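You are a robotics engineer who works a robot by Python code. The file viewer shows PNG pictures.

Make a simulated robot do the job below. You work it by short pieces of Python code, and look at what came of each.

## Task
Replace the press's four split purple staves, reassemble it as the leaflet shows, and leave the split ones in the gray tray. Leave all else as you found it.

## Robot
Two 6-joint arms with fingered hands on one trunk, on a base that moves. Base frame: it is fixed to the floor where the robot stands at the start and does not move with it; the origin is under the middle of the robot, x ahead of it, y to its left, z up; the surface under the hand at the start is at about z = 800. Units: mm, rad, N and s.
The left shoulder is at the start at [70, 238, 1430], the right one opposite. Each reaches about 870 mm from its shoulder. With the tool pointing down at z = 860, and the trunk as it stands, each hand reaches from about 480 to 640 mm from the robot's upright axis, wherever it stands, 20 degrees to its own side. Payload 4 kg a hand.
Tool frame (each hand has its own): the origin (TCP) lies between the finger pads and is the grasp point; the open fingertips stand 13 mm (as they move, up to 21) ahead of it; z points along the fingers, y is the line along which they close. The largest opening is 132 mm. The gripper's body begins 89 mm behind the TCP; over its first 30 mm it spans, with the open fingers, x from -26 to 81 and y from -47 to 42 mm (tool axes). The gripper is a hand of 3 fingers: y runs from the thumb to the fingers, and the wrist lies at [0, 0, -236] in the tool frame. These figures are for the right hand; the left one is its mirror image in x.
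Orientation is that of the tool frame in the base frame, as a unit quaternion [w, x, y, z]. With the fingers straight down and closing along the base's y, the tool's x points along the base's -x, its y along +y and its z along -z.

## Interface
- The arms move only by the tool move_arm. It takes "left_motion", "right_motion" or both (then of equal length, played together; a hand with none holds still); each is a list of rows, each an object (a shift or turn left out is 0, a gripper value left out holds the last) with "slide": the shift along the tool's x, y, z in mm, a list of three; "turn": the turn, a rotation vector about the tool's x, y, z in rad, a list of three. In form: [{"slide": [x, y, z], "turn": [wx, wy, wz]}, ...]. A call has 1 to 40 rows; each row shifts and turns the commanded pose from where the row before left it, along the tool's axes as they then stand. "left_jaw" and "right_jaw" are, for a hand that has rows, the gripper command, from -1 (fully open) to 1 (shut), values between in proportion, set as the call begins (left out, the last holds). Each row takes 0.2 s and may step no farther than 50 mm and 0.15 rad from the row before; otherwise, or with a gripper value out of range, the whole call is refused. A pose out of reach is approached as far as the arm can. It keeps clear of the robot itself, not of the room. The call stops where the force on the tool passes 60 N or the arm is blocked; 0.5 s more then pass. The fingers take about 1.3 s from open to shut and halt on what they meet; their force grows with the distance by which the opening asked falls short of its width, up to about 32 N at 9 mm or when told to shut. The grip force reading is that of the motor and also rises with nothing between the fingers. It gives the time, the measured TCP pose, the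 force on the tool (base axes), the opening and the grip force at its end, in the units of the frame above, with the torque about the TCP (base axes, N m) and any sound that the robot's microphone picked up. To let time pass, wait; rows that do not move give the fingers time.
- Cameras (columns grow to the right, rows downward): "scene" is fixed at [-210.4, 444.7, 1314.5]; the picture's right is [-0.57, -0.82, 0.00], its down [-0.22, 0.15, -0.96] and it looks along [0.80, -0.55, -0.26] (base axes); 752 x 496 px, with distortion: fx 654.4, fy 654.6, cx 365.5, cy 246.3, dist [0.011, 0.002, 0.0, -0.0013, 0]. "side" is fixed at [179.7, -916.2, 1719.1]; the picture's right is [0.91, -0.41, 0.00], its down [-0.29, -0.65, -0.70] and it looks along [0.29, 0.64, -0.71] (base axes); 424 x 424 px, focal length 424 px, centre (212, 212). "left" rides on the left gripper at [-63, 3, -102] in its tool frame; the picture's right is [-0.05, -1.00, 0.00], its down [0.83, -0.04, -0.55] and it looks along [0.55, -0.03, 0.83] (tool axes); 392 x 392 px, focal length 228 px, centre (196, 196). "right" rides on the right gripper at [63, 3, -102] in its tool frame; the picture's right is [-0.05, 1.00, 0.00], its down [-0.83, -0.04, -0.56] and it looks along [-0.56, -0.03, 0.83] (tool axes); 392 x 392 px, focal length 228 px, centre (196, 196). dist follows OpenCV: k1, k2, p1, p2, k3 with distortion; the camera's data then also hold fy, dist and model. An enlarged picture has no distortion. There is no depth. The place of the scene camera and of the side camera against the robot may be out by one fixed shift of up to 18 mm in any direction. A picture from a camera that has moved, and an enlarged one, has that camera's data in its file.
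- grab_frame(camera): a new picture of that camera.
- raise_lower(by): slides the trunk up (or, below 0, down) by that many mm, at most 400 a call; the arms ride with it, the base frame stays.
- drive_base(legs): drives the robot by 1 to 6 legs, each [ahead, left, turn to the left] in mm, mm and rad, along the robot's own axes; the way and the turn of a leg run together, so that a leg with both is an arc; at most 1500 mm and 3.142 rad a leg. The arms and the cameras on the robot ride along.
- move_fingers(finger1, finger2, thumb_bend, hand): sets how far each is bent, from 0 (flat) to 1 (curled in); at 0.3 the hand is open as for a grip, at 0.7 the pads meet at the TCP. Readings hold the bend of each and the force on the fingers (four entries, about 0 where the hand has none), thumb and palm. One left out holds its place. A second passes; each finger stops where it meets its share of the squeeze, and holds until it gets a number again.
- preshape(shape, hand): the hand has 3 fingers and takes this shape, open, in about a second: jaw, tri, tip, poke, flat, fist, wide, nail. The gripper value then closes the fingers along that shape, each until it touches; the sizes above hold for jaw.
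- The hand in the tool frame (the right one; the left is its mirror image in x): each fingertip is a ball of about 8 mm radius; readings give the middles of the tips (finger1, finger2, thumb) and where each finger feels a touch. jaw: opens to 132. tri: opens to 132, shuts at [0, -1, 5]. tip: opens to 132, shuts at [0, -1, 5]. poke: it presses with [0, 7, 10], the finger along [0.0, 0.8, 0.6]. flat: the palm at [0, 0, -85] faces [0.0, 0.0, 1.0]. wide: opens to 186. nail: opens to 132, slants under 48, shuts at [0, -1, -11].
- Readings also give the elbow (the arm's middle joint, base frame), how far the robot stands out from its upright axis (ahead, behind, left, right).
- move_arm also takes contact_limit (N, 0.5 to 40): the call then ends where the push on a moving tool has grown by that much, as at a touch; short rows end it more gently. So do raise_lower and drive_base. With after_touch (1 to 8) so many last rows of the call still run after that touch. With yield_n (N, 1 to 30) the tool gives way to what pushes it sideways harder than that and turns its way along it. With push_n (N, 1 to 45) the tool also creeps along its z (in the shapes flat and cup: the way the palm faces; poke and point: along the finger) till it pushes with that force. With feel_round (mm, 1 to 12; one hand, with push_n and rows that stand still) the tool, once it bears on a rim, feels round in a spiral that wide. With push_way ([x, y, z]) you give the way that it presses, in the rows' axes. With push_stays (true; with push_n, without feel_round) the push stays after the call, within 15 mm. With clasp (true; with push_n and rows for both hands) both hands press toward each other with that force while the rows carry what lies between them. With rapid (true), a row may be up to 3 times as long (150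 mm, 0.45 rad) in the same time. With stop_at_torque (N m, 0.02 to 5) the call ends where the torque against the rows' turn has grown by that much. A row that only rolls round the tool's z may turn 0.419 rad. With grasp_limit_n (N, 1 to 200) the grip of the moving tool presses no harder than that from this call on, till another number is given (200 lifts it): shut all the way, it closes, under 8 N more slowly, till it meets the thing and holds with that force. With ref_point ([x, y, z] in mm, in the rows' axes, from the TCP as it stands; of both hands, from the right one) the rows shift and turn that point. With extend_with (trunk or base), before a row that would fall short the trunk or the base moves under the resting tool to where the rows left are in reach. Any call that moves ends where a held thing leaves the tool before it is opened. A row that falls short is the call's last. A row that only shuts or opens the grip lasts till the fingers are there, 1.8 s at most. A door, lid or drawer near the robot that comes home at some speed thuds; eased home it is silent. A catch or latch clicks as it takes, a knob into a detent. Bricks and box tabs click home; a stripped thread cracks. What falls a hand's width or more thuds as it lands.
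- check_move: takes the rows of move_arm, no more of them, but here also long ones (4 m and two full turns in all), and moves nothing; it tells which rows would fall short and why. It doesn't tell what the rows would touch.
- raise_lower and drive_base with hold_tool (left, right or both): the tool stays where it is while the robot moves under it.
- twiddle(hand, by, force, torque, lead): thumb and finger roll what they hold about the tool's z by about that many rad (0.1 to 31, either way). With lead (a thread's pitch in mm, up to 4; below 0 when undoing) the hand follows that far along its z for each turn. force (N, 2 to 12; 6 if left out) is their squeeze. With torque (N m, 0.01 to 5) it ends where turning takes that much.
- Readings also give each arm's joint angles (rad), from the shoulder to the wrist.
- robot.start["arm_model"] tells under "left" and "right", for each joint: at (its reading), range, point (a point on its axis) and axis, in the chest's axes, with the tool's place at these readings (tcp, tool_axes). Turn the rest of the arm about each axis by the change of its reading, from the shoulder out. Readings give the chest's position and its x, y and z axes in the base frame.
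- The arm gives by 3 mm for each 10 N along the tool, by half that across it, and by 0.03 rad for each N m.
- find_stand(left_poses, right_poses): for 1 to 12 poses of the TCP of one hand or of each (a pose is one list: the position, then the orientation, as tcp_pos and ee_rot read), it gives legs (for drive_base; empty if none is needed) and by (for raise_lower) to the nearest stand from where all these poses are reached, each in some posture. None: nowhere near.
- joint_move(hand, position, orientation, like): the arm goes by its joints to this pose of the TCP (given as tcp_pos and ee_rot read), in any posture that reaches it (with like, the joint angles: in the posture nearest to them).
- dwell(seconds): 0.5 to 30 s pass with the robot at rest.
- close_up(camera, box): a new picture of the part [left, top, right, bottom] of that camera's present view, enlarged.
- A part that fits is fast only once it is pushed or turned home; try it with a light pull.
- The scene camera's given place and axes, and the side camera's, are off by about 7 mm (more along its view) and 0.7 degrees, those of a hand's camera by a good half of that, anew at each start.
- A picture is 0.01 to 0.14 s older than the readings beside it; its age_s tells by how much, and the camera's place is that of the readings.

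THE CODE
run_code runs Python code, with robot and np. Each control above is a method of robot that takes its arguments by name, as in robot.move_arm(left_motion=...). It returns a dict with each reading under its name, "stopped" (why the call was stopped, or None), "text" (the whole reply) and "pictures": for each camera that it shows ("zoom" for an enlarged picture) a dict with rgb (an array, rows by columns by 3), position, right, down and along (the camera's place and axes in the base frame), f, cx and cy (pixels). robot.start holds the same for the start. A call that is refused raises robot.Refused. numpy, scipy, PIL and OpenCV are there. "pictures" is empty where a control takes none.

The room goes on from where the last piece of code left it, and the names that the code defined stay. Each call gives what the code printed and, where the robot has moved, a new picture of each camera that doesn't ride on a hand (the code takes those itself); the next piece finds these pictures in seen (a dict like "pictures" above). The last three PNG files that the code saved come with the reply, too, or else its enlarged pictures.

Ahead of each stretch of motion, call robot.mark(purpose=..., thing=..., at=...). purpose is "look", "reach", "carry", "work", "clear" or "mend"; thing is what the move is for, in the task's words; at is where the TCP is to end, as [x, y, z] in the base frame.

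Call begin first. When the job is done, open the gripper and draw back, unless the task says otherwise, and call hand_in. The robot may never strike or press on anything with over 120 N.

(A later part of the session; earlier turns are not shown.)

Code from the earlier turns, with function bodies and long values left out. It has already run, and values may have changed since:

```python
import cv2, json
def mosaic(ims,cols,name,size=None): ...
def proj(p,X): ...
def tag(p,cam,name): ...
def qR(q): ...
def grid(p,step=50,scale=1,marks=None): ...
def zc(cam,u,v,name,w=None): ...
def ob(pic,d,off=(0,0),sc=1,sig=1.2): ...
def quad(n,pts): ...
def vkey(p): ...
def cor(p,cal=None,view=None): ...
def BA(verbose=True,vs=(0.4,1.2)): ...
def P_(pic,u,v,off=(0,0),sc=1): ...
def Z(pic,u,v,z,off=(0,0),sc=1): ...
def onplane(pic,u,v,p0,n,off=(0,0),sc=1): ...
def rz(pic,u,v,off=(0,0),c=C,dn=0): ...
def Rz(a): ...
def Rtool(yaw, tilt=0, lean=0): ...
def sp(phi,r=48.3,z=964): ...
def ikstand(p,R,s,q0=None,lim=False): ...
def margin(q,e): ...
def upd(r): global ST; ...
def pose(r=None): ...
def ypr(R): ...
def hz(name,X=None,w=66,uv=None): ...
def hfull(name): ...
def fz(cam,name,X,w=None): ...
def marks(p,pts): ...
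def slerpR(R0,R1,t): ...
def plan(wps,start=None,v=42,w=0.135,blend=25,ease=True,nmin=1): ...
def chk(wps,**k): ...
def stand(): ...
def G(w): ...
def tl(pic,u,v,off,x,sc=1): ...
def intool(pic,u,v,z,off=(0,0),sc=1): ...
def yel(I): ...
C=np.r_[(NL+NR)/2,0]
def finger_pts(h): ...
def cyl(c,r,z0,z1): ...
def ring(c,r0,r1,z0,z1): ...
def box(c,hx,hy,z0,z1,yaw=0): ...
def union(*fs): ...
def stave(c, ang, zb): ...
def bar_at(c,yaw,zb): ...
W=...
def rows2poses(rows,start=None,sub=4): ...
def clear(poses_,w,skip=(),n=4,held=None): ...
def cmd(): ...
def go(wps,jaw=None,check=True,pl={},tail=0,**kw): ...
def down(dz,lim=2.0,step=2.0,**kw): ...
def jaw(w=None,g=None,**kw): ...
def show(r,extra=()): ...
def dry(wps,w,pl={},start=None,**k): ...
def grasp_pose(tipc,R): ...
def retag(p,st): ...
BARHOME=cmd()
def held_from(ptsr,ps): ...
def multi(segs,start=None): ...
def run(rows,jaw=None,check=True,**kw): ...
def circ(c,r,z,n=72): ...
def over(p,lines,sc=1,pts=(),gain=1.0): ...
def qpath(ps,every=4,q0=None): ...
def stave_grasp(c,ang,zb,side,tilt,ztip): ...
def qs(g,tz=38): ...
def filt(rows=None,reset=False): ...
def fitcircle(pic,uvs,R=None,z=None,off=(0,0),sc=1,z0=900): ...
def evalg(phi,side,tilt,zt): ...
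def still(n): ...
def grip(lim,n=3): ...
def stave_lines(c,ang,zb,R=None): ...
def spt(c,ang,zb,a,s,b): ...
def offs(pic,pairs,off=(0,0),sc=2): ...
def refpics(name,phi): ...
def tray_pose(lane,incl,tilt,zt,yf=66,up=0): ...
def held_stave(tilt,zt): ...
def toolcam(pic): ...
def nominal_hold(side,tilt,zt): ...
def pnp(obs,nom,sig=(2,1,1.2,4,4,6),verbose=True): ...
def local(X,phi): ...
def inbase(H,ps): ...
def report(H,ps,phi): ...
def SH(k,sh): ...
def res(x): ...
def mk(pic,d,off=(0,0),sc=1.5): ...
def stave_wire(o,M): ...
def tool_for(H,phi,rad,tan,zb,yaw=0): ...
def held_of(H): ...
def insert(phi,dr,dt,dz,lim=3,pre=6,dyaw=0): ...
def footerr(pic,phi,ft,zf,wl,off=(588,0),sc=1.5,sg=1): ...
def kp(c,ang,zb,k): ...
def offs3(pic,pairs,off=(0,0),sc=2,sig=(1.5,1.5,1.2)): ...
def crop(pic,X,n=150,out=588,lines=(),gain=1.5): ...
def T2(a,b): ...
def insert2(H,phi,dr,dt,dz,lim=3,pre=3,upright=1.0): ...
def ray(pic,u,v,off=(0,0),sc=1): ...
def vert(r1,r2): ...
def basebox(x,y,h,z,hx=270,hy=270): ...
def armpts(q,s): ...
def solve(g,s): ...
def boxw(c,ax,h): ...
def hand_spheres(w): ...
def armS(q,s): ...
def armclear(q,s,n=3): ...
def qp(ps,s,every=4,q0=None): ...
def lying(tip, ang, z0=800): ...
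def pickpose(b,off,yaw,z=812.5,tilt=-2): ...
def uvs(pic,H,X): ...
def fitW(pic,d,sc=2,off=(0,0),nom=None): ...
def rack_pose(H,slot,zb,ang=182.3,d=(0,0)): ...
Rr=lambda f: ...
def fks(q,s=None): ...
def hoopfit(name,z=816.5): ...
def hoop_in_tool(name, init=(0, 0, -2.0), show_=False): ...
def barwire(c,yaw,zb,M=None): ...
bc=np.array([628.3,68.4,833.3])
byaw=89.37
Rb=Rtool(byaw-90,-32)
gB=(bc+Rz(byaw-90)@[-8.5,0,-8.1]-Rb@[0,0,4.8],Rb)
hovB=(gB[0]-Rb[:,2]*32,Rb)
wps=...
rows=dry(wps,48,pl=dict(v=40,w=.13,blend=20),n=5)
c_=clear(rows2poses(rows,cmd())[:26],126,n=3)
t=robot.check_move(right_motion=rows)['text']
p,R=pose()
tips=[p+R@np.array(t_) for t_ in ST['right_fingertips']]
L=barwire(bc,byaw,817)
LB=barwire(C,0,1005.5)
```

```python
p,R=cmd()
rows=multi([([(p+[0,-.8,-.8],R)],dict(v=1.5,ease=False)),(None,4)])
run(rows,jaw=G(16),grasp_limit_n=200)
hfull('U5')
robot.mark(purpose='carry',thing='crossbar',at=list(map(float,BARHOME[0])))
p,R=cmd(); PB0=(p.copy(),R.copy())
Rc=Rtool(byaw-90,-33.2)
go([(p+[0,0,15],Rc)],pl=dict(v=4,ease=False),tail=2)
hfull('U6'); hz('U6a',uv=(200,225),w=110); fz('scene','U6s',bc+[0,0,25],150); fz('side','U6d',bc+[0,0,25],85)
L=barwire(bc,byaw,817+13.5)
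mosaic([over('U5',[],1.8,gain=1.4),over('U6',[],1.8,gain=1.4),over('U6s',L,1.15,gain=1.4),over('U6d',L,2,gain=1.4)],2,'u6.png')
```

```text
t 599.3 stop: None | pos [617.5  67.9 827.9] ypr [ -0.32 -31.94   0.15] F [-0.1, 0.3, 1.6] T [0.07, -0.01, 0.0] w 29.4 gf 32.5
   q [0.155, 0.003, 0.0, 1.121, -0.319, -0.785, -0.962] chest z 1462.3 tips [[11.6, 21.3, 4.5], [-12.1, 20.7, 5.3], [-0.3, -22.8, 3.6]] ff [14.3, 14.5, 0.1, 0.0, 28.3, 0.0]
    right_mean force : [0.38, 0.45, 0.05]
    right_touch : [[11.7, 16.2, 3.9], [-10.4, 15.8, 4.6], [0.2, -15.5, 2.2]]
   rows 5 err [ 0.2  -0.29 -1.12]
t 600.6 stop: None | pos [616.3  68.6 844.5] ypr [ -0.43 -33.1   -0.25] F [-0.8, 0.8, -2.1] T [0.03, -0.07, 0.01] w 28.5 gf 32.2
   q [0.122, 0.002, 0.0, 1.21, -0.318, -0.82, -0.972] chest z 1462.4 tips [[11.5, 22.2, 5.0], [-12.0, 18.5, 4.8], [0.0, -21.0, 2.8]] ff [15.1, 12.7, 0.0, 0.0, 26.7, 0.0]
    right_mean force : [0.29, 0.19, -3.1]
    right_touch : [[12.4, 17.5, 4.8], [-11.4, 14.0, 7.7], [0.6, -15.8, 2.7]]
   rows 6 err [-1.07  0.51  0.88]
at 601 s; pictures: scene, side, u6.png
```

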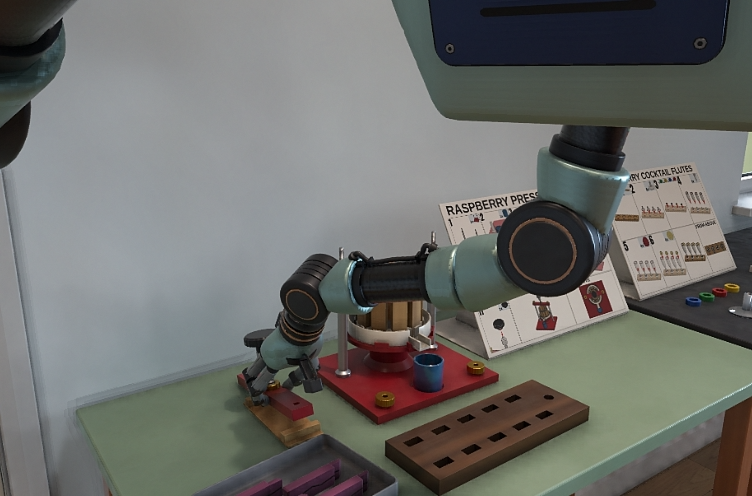

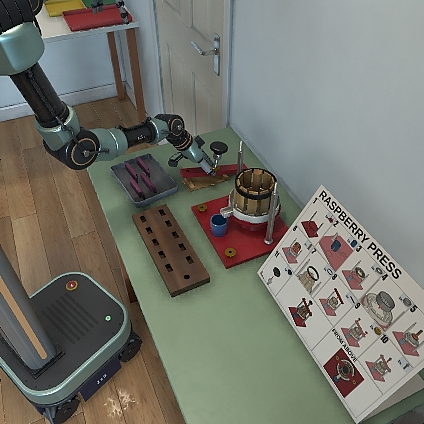

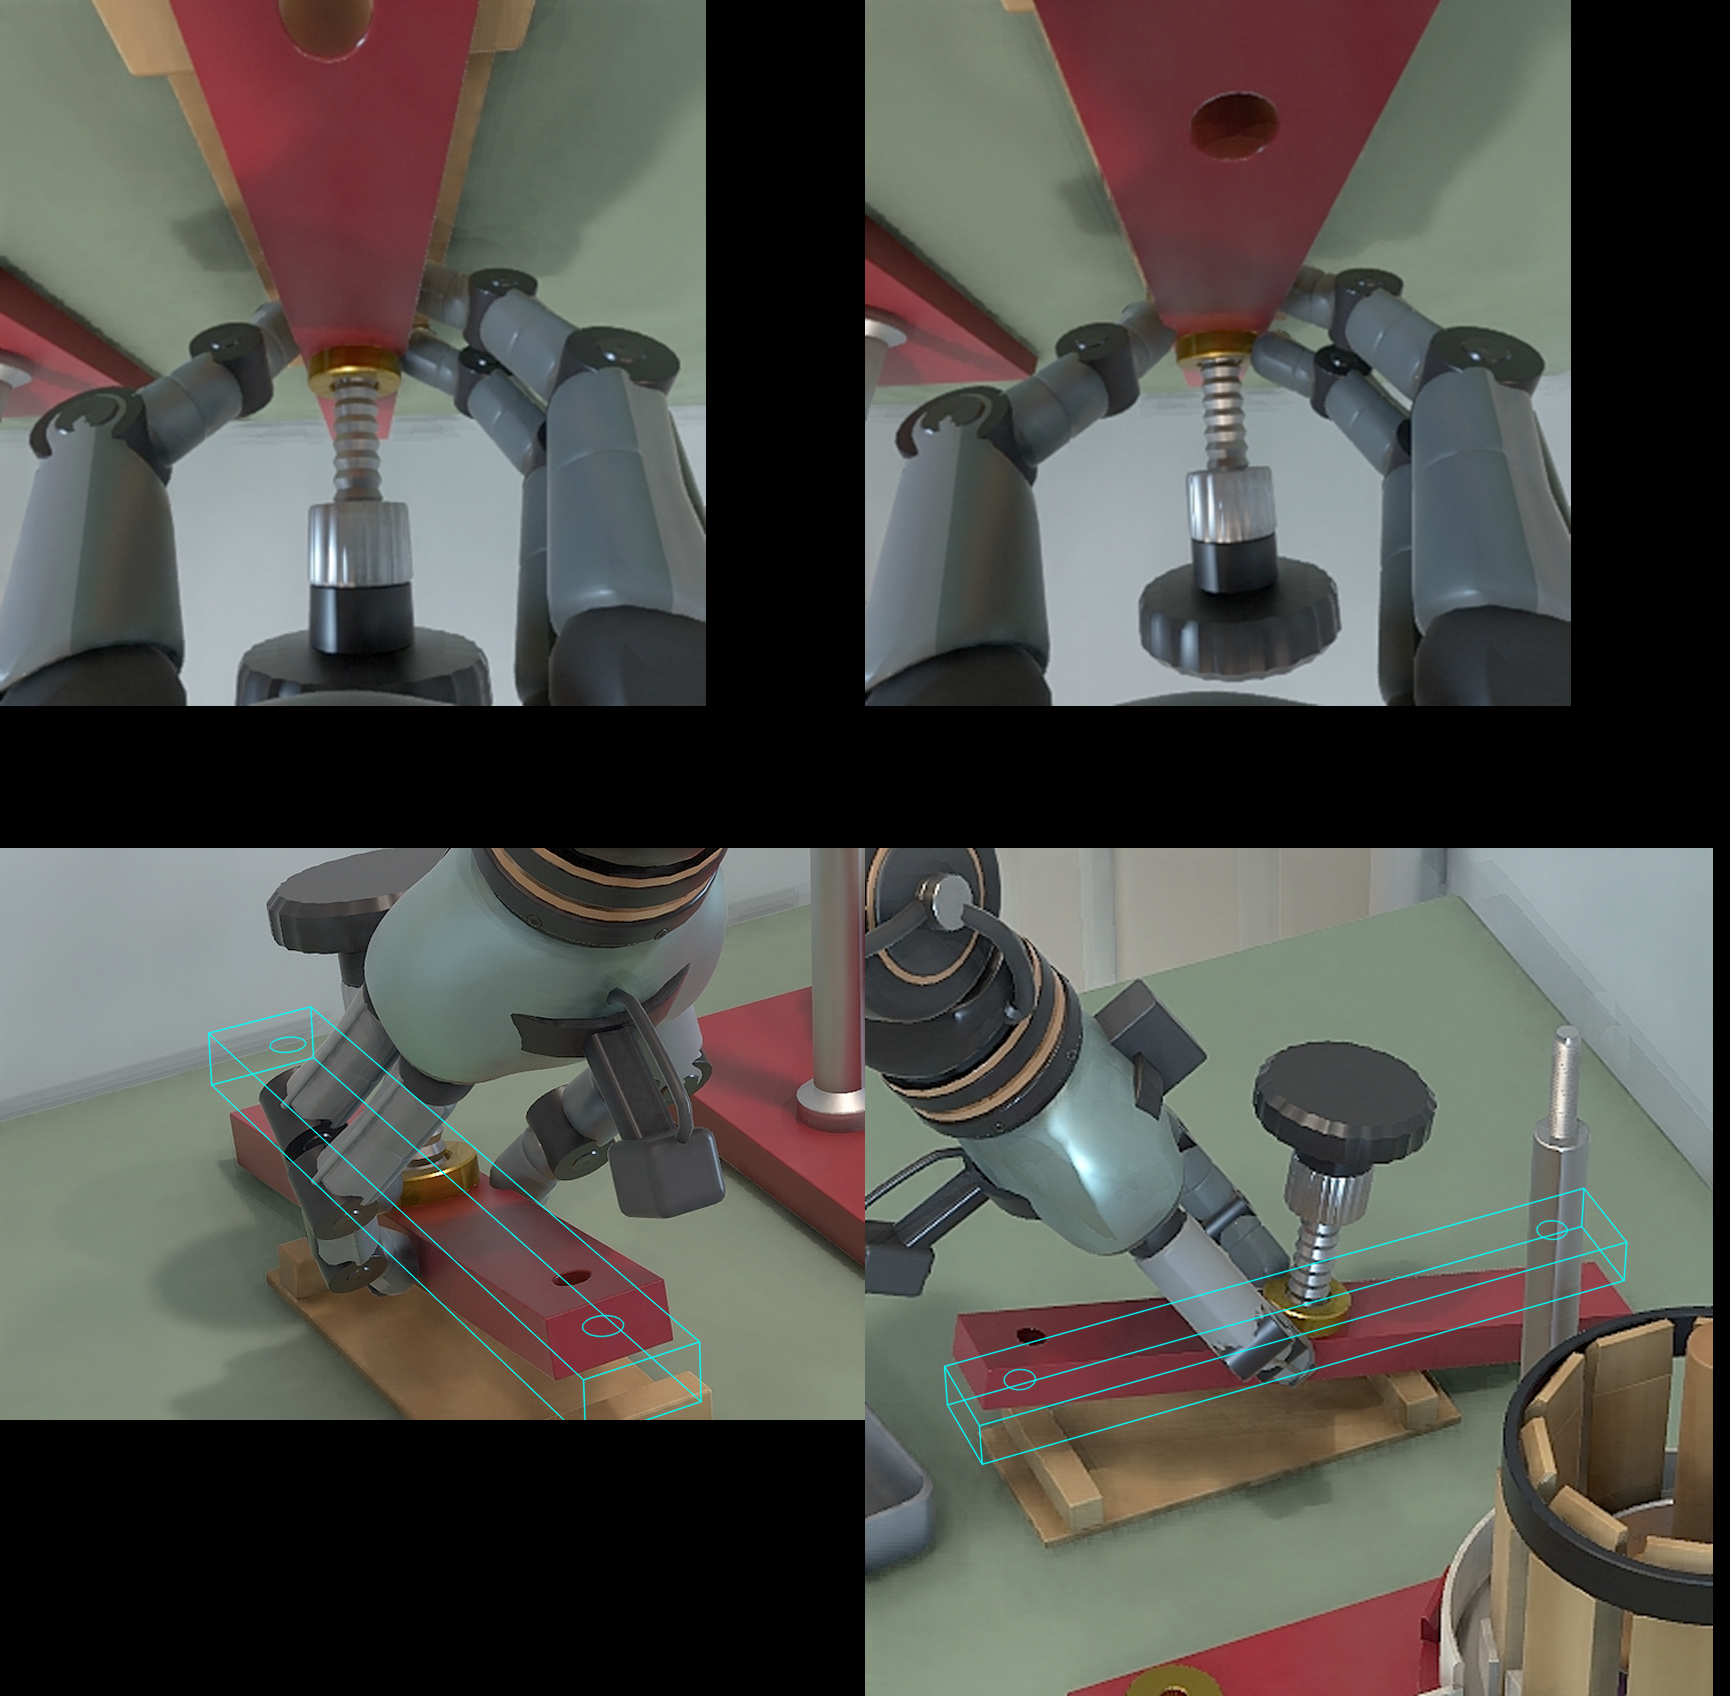

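```python
robot.mark(purpose='mend',thing='crossbar',at=list(map(float,PB0[0])))
p,R=cmd()
rows=multi([([(p+[0,0,-8],R)],dict(v=2.7,ease=False)),(None,2)])
r=upd(robot.move_arm(right_motion=rows,contact_limit=14)); show(r); filt(rows) if not r['stopped'] else filt(reset=True)
hfull('U7')
p,R=cmd()
rows=multi([([(PB0[0]+[0,0,-.5],Rtool(byaw-90,-32))],dict(v=2,ease=False))])
r=upd(robot.move_arm(right_motion=rows,contact_limit=9)); show(r); filt(rows) if not r['stopped'] else filt(reset=True)
hfull('U8'); fz('scene','U8s',bc+[0,0,25],150); fz('side','U8d',bc+[0,0,25],85)
L=barwire(bc,byaw,817)
mosaic([over('U7',[],1.8,gain=1.4),over('U8',[],1.8,gain=1.4),over('U8s',L,1.15,gain=1.4),over('U8d',L,2,gain=1.4)],2,'u8.png')
```

```text
t 601.8 stop: None | pos [617.   67.5 839.5] ypr [ -0.61 -33.46  -0.42] F [-0.7, 0.0, 0.9] T [0.13, -0.21, 0.03] w 28.5 gf 32.1
   q [0.127, 0.002, 0.0, 1.18, -0.328, -0.791, -0.96] chest z 1462.1 tips [[11.5, 22.2, 5.0], [-12.0, 18.5, 4.8], [0.0, -21.0, 2.8]] ff [14.0, 17.4, 0.1, 0.0, 27.9, 0.0]
    right_mean force : [-1.32, -0.24, 0.86]
    right_touch : [[12.1, 17.2, 5.1], [-11.3, 14.5, 8.1], [0.4, -15.3, 2.5]]
t 603.7 stop: stopped in row 5 (right hand): the force on the tool changed by as much as was asked; the commanded pose now lies on the row's line, as far along as the tool got | pos [616.6  68.8 835.5] ypr [ -0.92 -32.99  -0.27] F [1.5, 0.3, 0.8] T [0.06, -0.22, -0.05] w 29.3 gf 31.7
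   q [0.136, 0.0, 0.0, 1.162, -0.328, -0.792, -0.951] chest z 1462.0 tips [[12.0, 21.5, 5.3], [-11.1, 18.2, 3.3], [0.0, -21.0, 2.8]] ff [14.9, 18.5, 0.0, 0.0, 27.9, 0.0]
    right_touch : [[12.2, 16.2, 5.4], [-9.8, 15.3, 6.6], [-0.1, -16.3, 3.3]]
at 604 s; pictures: scene, side, u8.png
```

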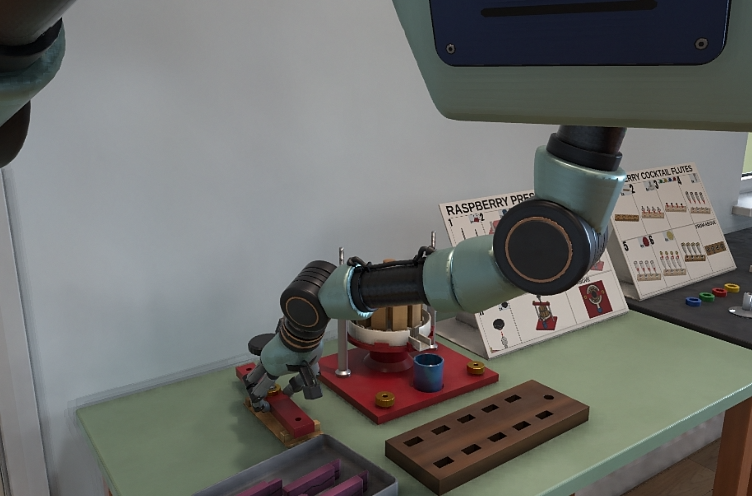

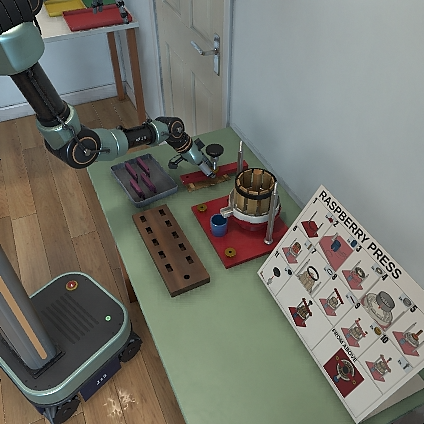

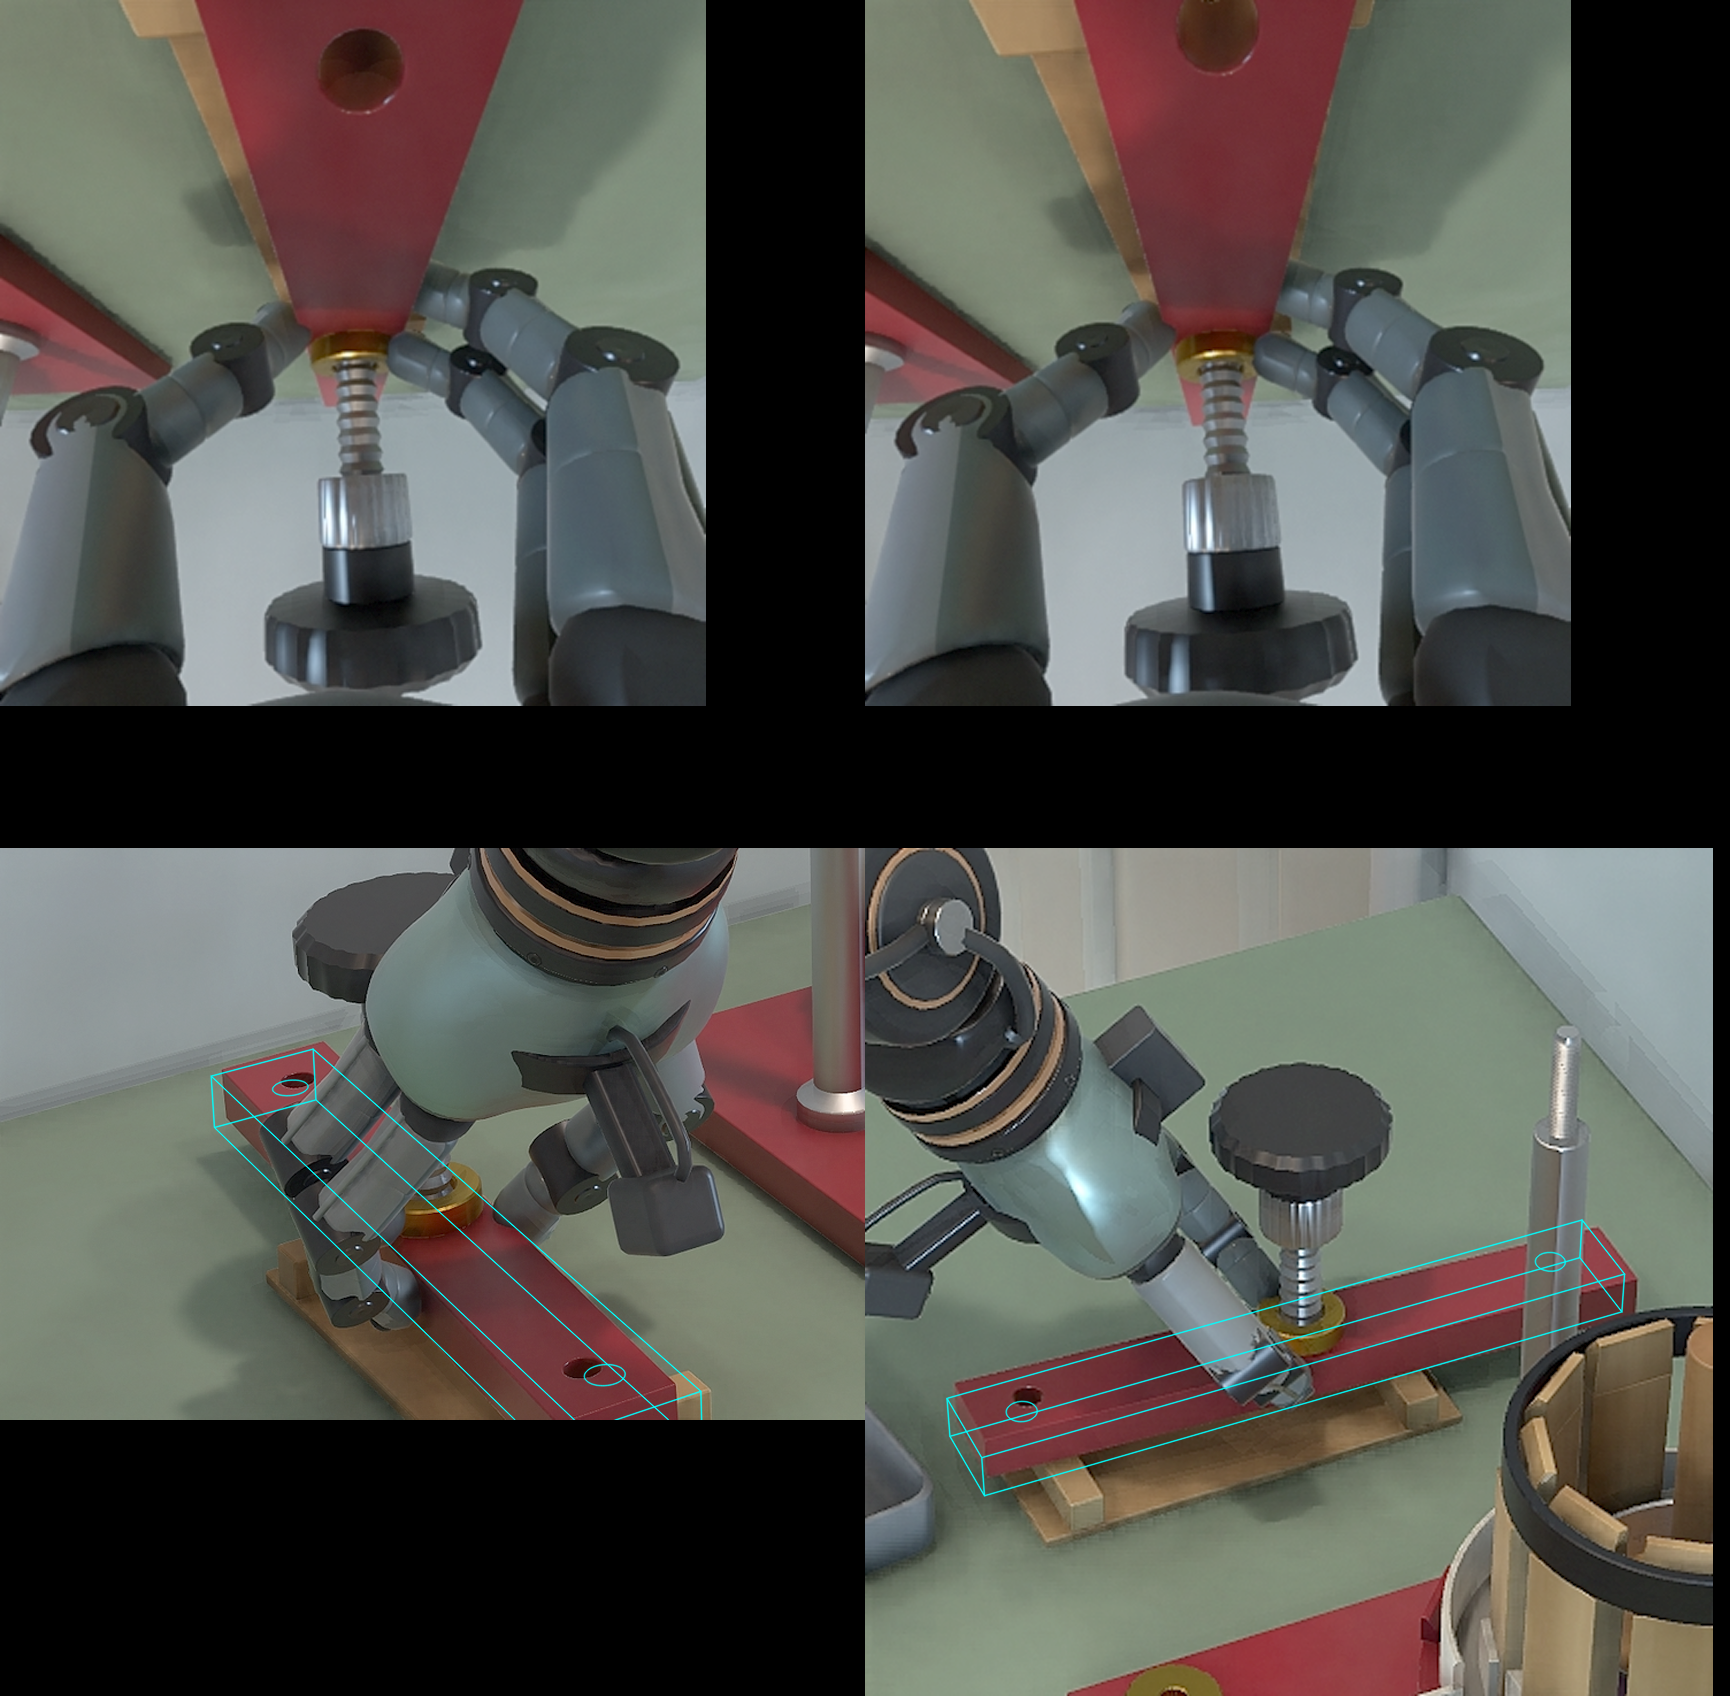

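```python
jaw(46)
hfull('U9'); fz('scene','U9s',bc+[0,0,10],150); fz('side','U9d',bc+[0,0,25],95)
fz('scene','U9n',bc+[-95,0,0],60); fz('scene','U9f',bc+[95,0,0],60); fz('side','U9w',bc+[0,0,75],45)
mosaic([over('U9n',[],1,gain=1.4),over('U9f',[],1,gain=1.4),over('U9d',[],1.77,gain=1.4),over('U9w',[],1.77,gain=1.4)],2,'u9.png')
```

```text
t 605.9 stop: None | pos [616.5  68.5 834.1] ypr [ -0.87 -32.16  -0.13] F [0.2, 0.0, 0.3] T [-0.01, 0.0, -0.01] w 45.2 gf 0.0
   q [0.147, 0.002, 0.0, 1.15, -0.319, -0.805, -0.96] chest z 1462.2 tips [[12.0, 31.6, 5.3], [-12.5, 30.6, 5.0], [-0.5, -32.4, 4.4]] ff [0.0, 0.0, 0.0, 0.0, 0.0, 0.0]
    right_mean force : [-0.08, -0.02, -0.06]
at 606 s; pictures: scene, side, u9.png
```

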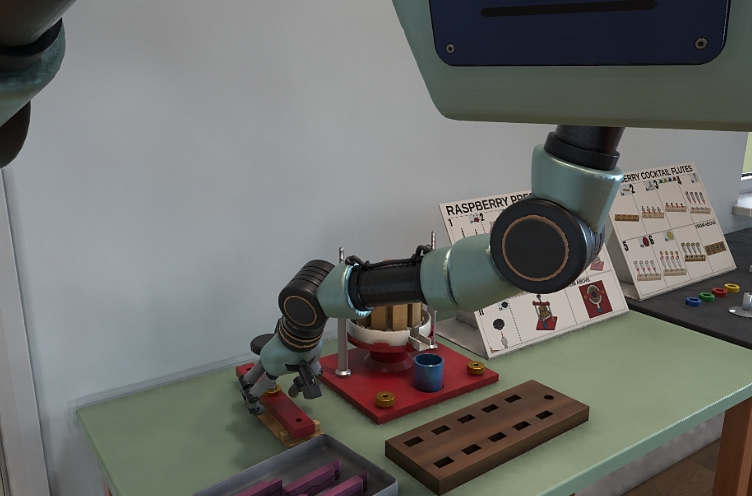

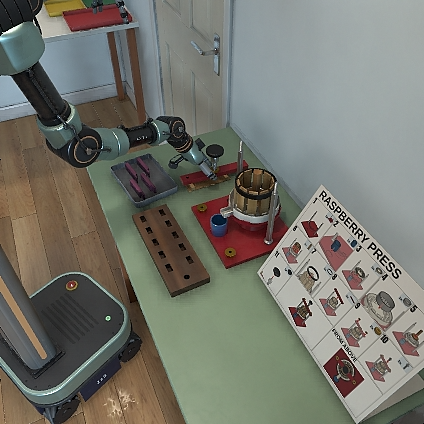

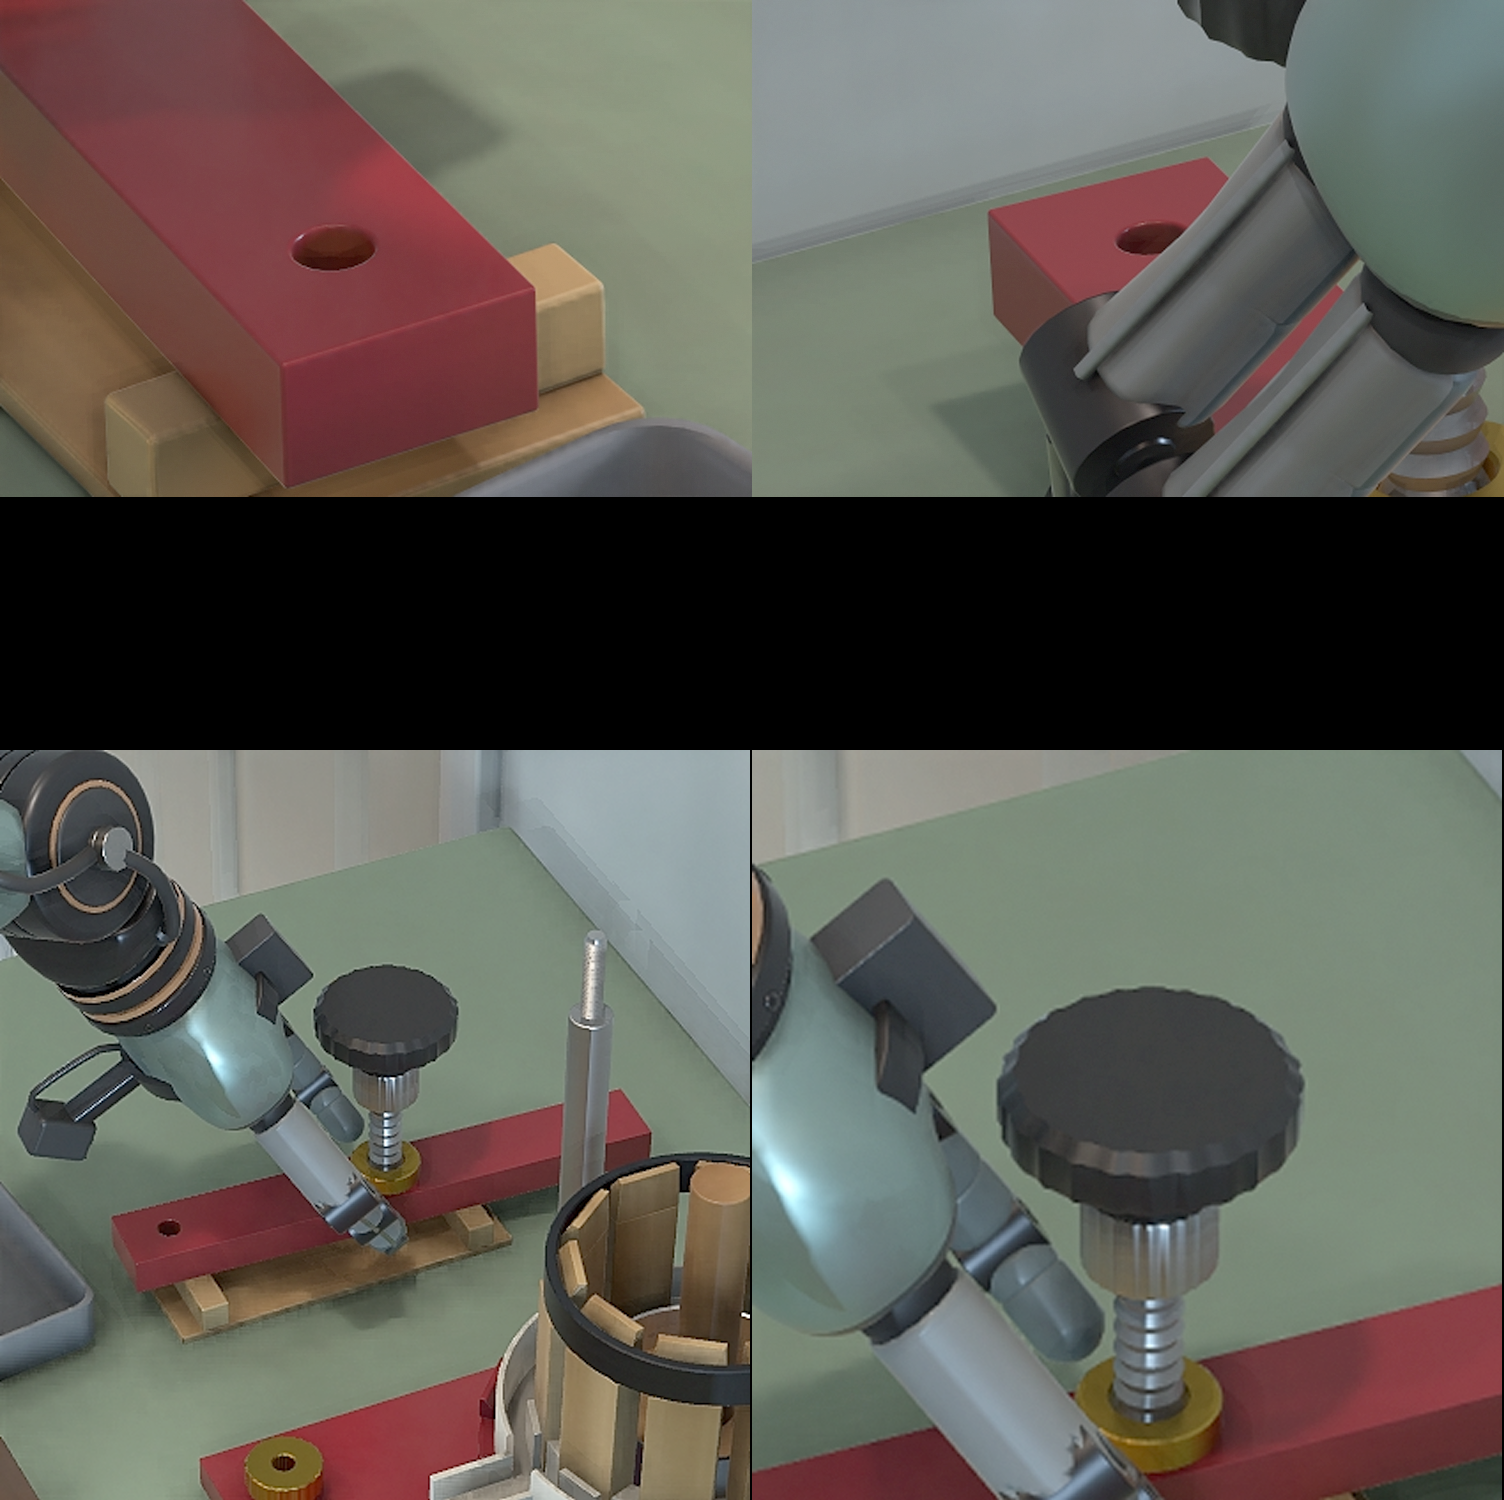

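```python
zt_=833.3
n1=Z('U9n',285,364,zt_); n2=Z('U9n',535,288,zt_); hn=Z('U9n',333,247,zt_); f1=Z('U9f',989,211,zt_,(752,0)); f2=Z('U9f',1208,158,zt_,(752,0))
print('near',n1,n2,'far',f1,f2,'hole',hn,'thick',onplane('U9n',288,487,n1,[1,0,0]),onplane('U9n',538,408,n2,[1,0,0]))
print('side',Z('U9d',168,1227,zt_,(0,750),1.77),Z('U9d',113,1216,zt_,(0,750),1.77),Z('U9d',622,1091,zt_,(0,750),1.77))
nn=(n1+n2)/2; ff=(f1+f2)/2; bc=(nn+ff)/2; byaw=np.degrees(np.arctan2(*(ff-nn)[1::-1]))+90; print(bc,byaw,np.linalg.norm(ff-nn))
L=barwire(bc,byaw,817)+[circ(bc,27,zt_+86.5),circ(bc,29,zt_+84),circ(bc,29,zt_+74),circ(bc,14.5,zt_+7)]
nm,Sp=hand_spheres(45); p,R=pose(); q=cor('U9w')
im=over('U9w',L,2.2,gain=1.4)
for n_,s_ in zip(nm,Sp):
    if n_ in('palm','box') and s_[0]<-10:
        X=p+R@s_[:3]; u=(proj(q,X)+.5)*2.2-.5; rr=s_[3]*q['f']/((X-q['position'])@q['along'])*2.2; cv2.circle(im,(int(u[0]),int(u[1])),int(rr),(255,255,0),1)
mosaic([im,over('U9',L,2.3,gain=1.4)],2,'u10.png')
```

```text
near [517.8   89.19 833.3 ] [516.03  58.14 833.3 ] far [746.71  77.77 833.3 ] [745.    46.43 833.3 ] hole [536.9   72.74 833.3 ] thick [517.8   89.37 817.88] [516.03  58.17 817.99]
side [536.9   73.44 833.3 ] [518.88  89.24 833.3 ] [747.05  75.84 833.3 ]
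[631.39  67.88 833.3 ] 87.10924222768318 229.2358285920537
at 606 s; pictures: u10.png
```

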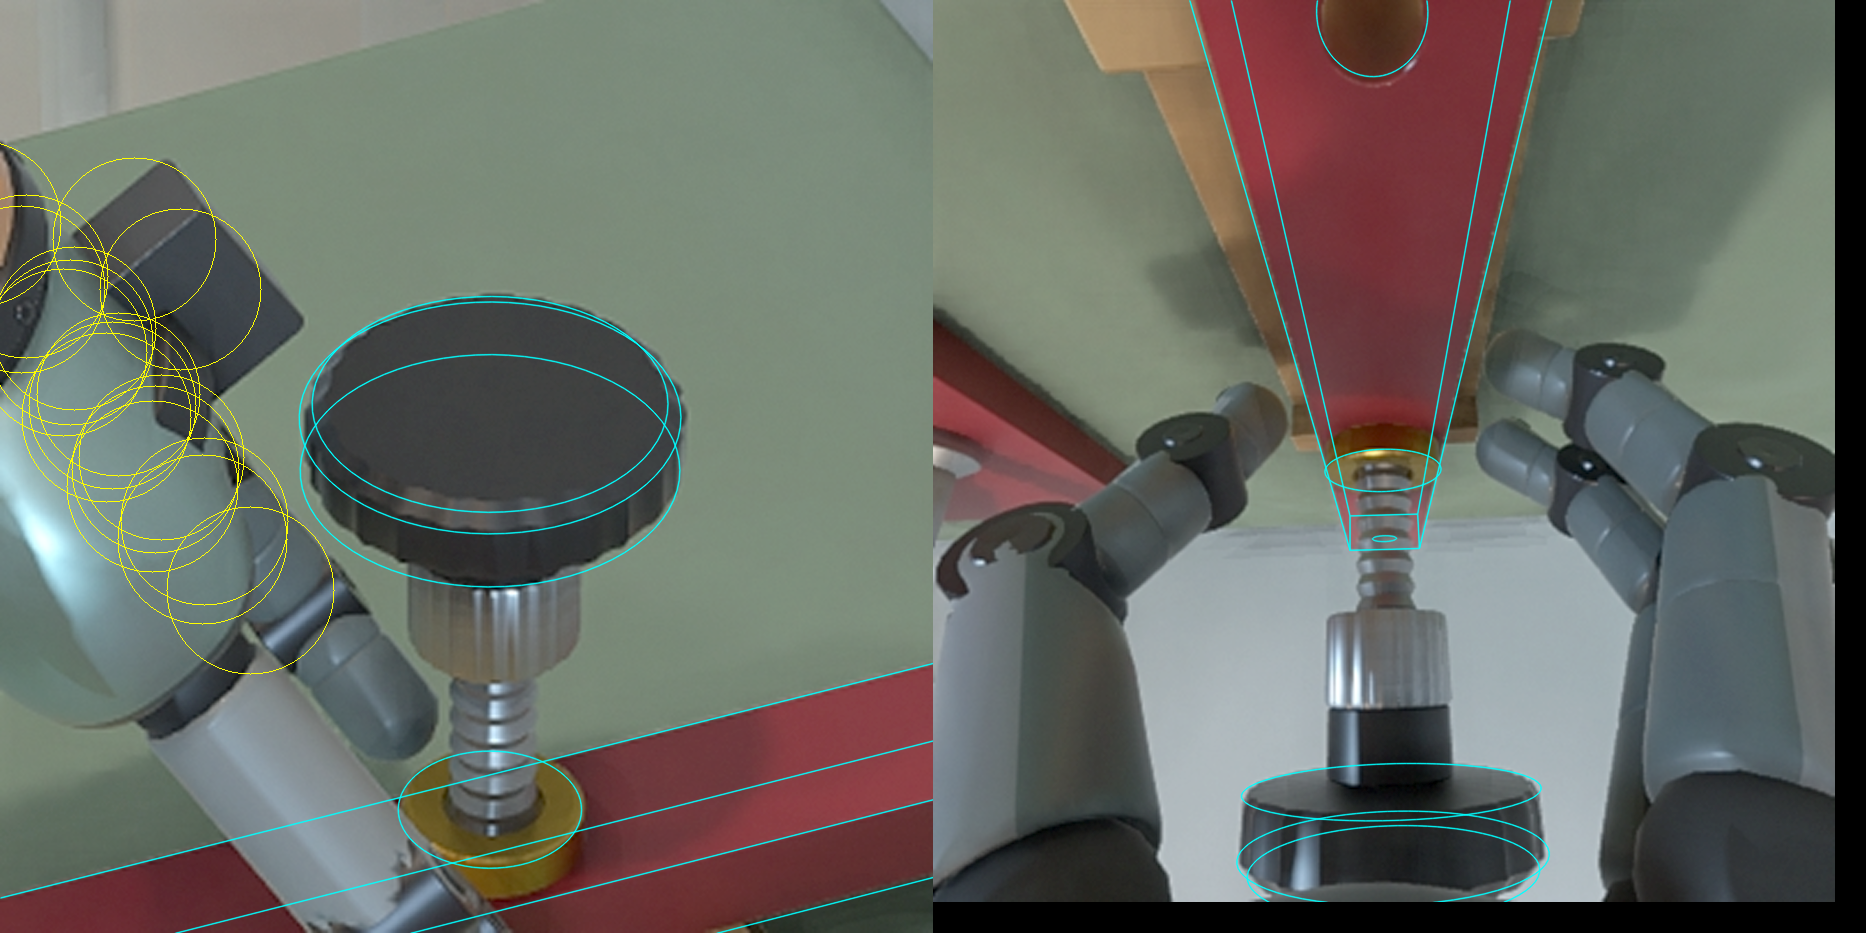

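```python
def barwire(c,yaw,zt,M=None):
    M=Rz(yaw) if M is None else M; o=np.r_[c[:2],zt]   # origin on the top face, local y along the bar
    V=lambda i,j,k:o+M@[i*15.6,j*114.8,-k*15.4]
    L=[np.array([V(-1,-1,k),V(1,-1,k),V(1,1,k),V(-1,1,k),V(-1,-1,k)]) for k in (0,1)]+[np.array([V(i,j,0),V(i,j,1)]) for i in (-1,1) for j in (-1,1)]
    L+=[o+(circ([0,j*95.0],5,0))@M.T for j in (-1,1)]+[o+circ([0,0],14.5,7.3)@M.T,o+circ([0,0],29,85)@M.T,o+circ([0,0],29,74.5)@M.T]
    return L
bc=np.array([631.7,68.0,833.3])
W['bar']=union(box(bc,15.6,115,817.9,833.3,byaw),cyl(bc,14.5,833,840.6),cyl(bc,7,833,874),cyl(bc,13.5,873,908),cyl(bc,29,907.8,918.3),cyl(bc,27,907.8,920.8))
Rb=Rtool(byaw-90,-29,-4); gB=(bc+Rz(byaw-90)@[-7,21,-7.7]-Rb@[0,21,4.9],Rb); print(gB[0],clear([gB],42),clear([gB],27,skip=('table',)))
for t_ in ([12,21,4.9],[-12,21,4.9],[0,-22,3.4]): print((Rz(90-byaw)@(gB[0]+Rb@t_-bc)).round(1))
robot.mark(purpose='mend',thing='crossbar',at=list(map(float,gB[0])))
go([gB],jaw=G(39),pl=dict(v=2.5,w=.03,ease=False),contact_limit=3,tail=1)
hfull('U11'); hz('U11a',uv=(200,225),w=130); fz('scene','U11s',bc+[-10,0,-5],60); fz('side','U11d',bc+[-10,0,35],55)
p,R=pose(); tips=[p+R@np.array(t_) for t_ in ST['right_fingertips']]; print([(Rz(90-byaw)@(t_-bc)).round(1) for t_ in tips], cmd()[0]-gB[0])
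L=barwire(bc,byaw,833.3)
mosaic([over('U11',L,2,gain=1.4),over('U11a',L,2,gain=1.4,pts=tips),over('U11s',L,1.04,gain=1.4,pts=tips),over('U11d',L,1.85,gain=1.4,pts=tips)],2,'u11.png')
```

```text
[623.04  68.15 828.59] [(1.6, 'bar', 'palm', 0), (5.2, 'rest', 'f1tip', 0), (11.9, 'table', 'f1tip', 0), (51.5, 'tray', 'cam', 0)] [(-2.2, 'bar', 'thtip', 0), (4.7, 'rest', 'f1tip', 0), (51.5, 'tray', 'cam', 0), (62.3, 'redbase', 'th', 0)]
[-17.5  21.  -13.5]
[ 3.5 21.  -1.9]
[ -6.3 -22.   -9. ]
t 607.2 stop: None | pos [623.6  67.7 826.9] ypr [ -2.42 -28.54  -3.45] F [0.2, -0.5, 0.5] T [-0.03, 0.01, 0.0] w 38.9 gf 0.1
   q [0.195, 0.038, 0.0, 1.087, -0.178, -0.813, -1.014] chest z 1462.2 tips [[12.8, 27.8, 6.2], [-11.6, 26.8, 5.3], [0.7, -29.0, 4.2]] ff [0.0, 0.0, 0.1, 0.1, 0.0, 0.0]
   rows 5 err [ 0.56 -0.45 -1.69]
[array([-17.4,  27.3, -16.5]), array([ 3.6, 26.5, -4.1]), array([ -5.6, -29.4, -12. ])] [ 0.21 -0.16 -0.62]
at 607 s; pictures: scene, side, u11.png
```

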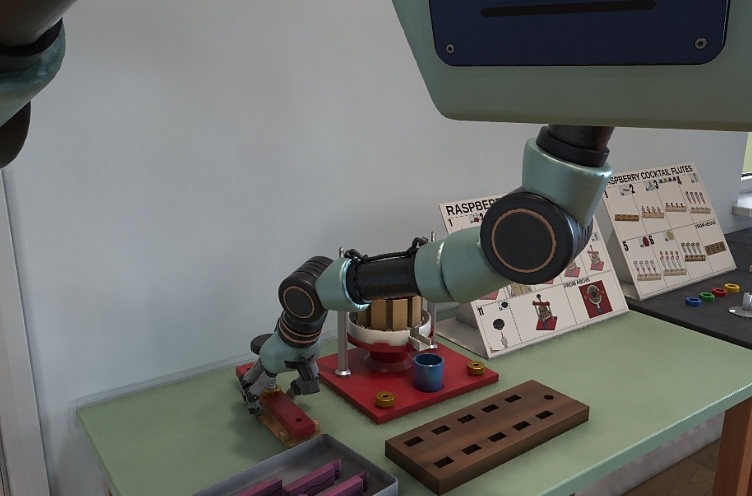

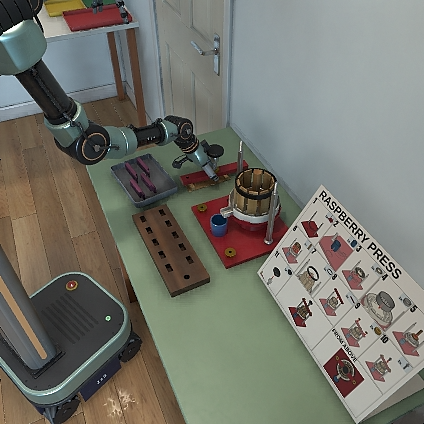

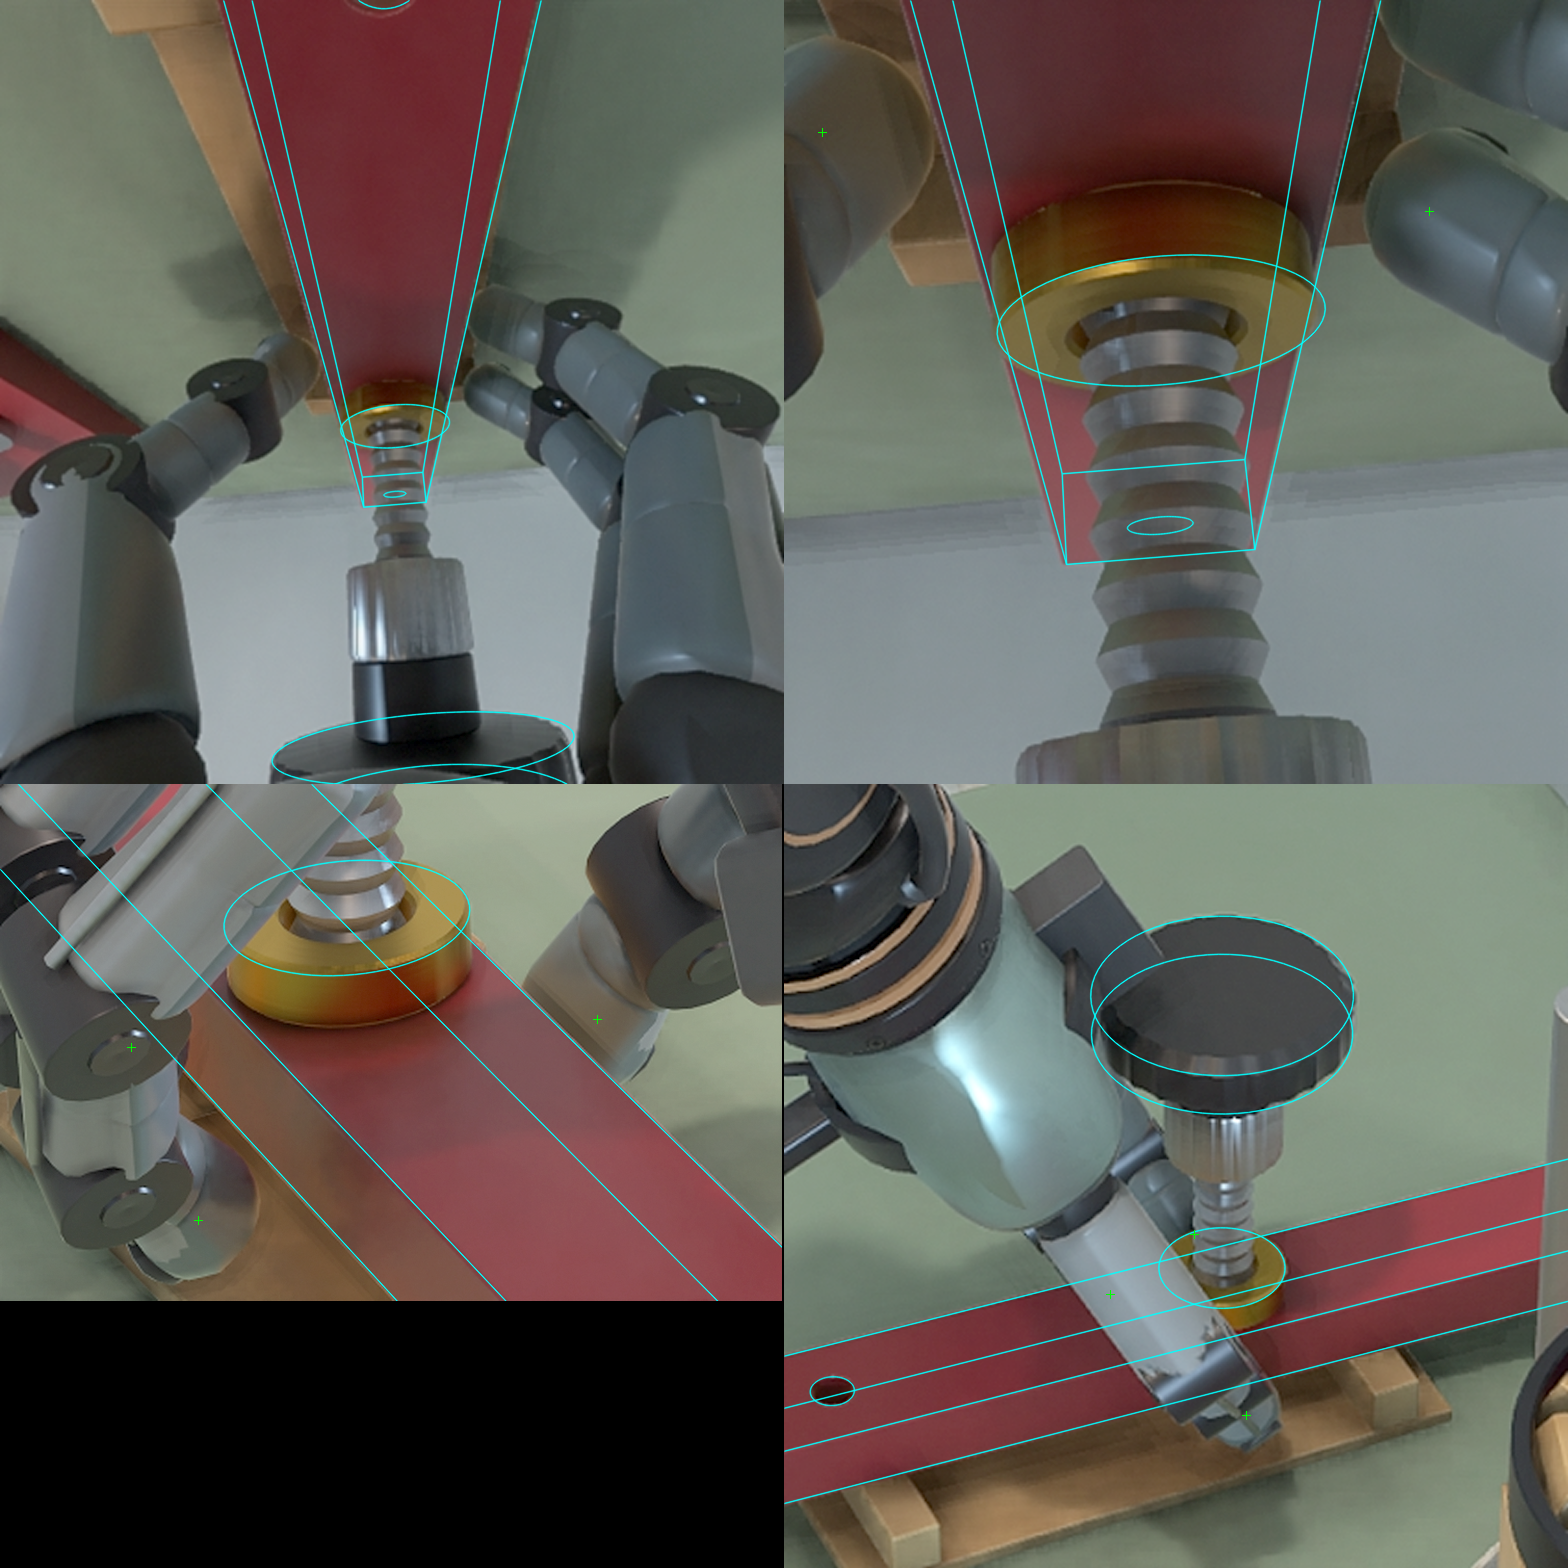

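```python
print(pose()); print(cmd()); print(gB)
print(ST.keys())
```

```text
(array([623.6,  67.7, 826.9]), array([[-0.88,  0.01,  0.48],
       [ 0.04,  1.  ,  0.04],
       [-0.48,  0.05, -0.88]]))
(array([623.24,  67.98, 827.97]), array([[-0.88,  0.02,  0.48],
       [ 0.04,  1.  ,  0.04],
       [-0.48,  0.06, -0.87]]))
(array([623.04,  68.15, 828.59]), array([[-0.87,  0.02,  0.49],
       [ 0.04,  1.  ,  0.05],
       [-0.48,  0.06, -0.87]]))
dict_keys(['stopped', 'text', 'clock', 'left_tcp_pos', 'left_ee_rot', 'left_ft_force', 'left_ft_torque', 'left_grip_width', 'left_finger_force', 'left_shape', 'left_bend', 'left_finger forces', 'left_fingertips', 'left_joint angles', 'left_elbow', 'right_tcp_pos', 'right_ee_rot', 'right_ft_force', 'right_ft_torque', 'right_grip_width', 'right_finger_force', 'right_shape', 'right_bend', 'right_finger forces', 'right_fingertips', 'right_joint angles', 'right_elbow', "right joints allow a turn about the tool's z of", 'trunk travel left (down, up)', 'robot x, y, heading', 'stands out', 'chest position', 'chest axes', 'pictures'])
at 607 s; pictures: none, as the robot has not moved
```

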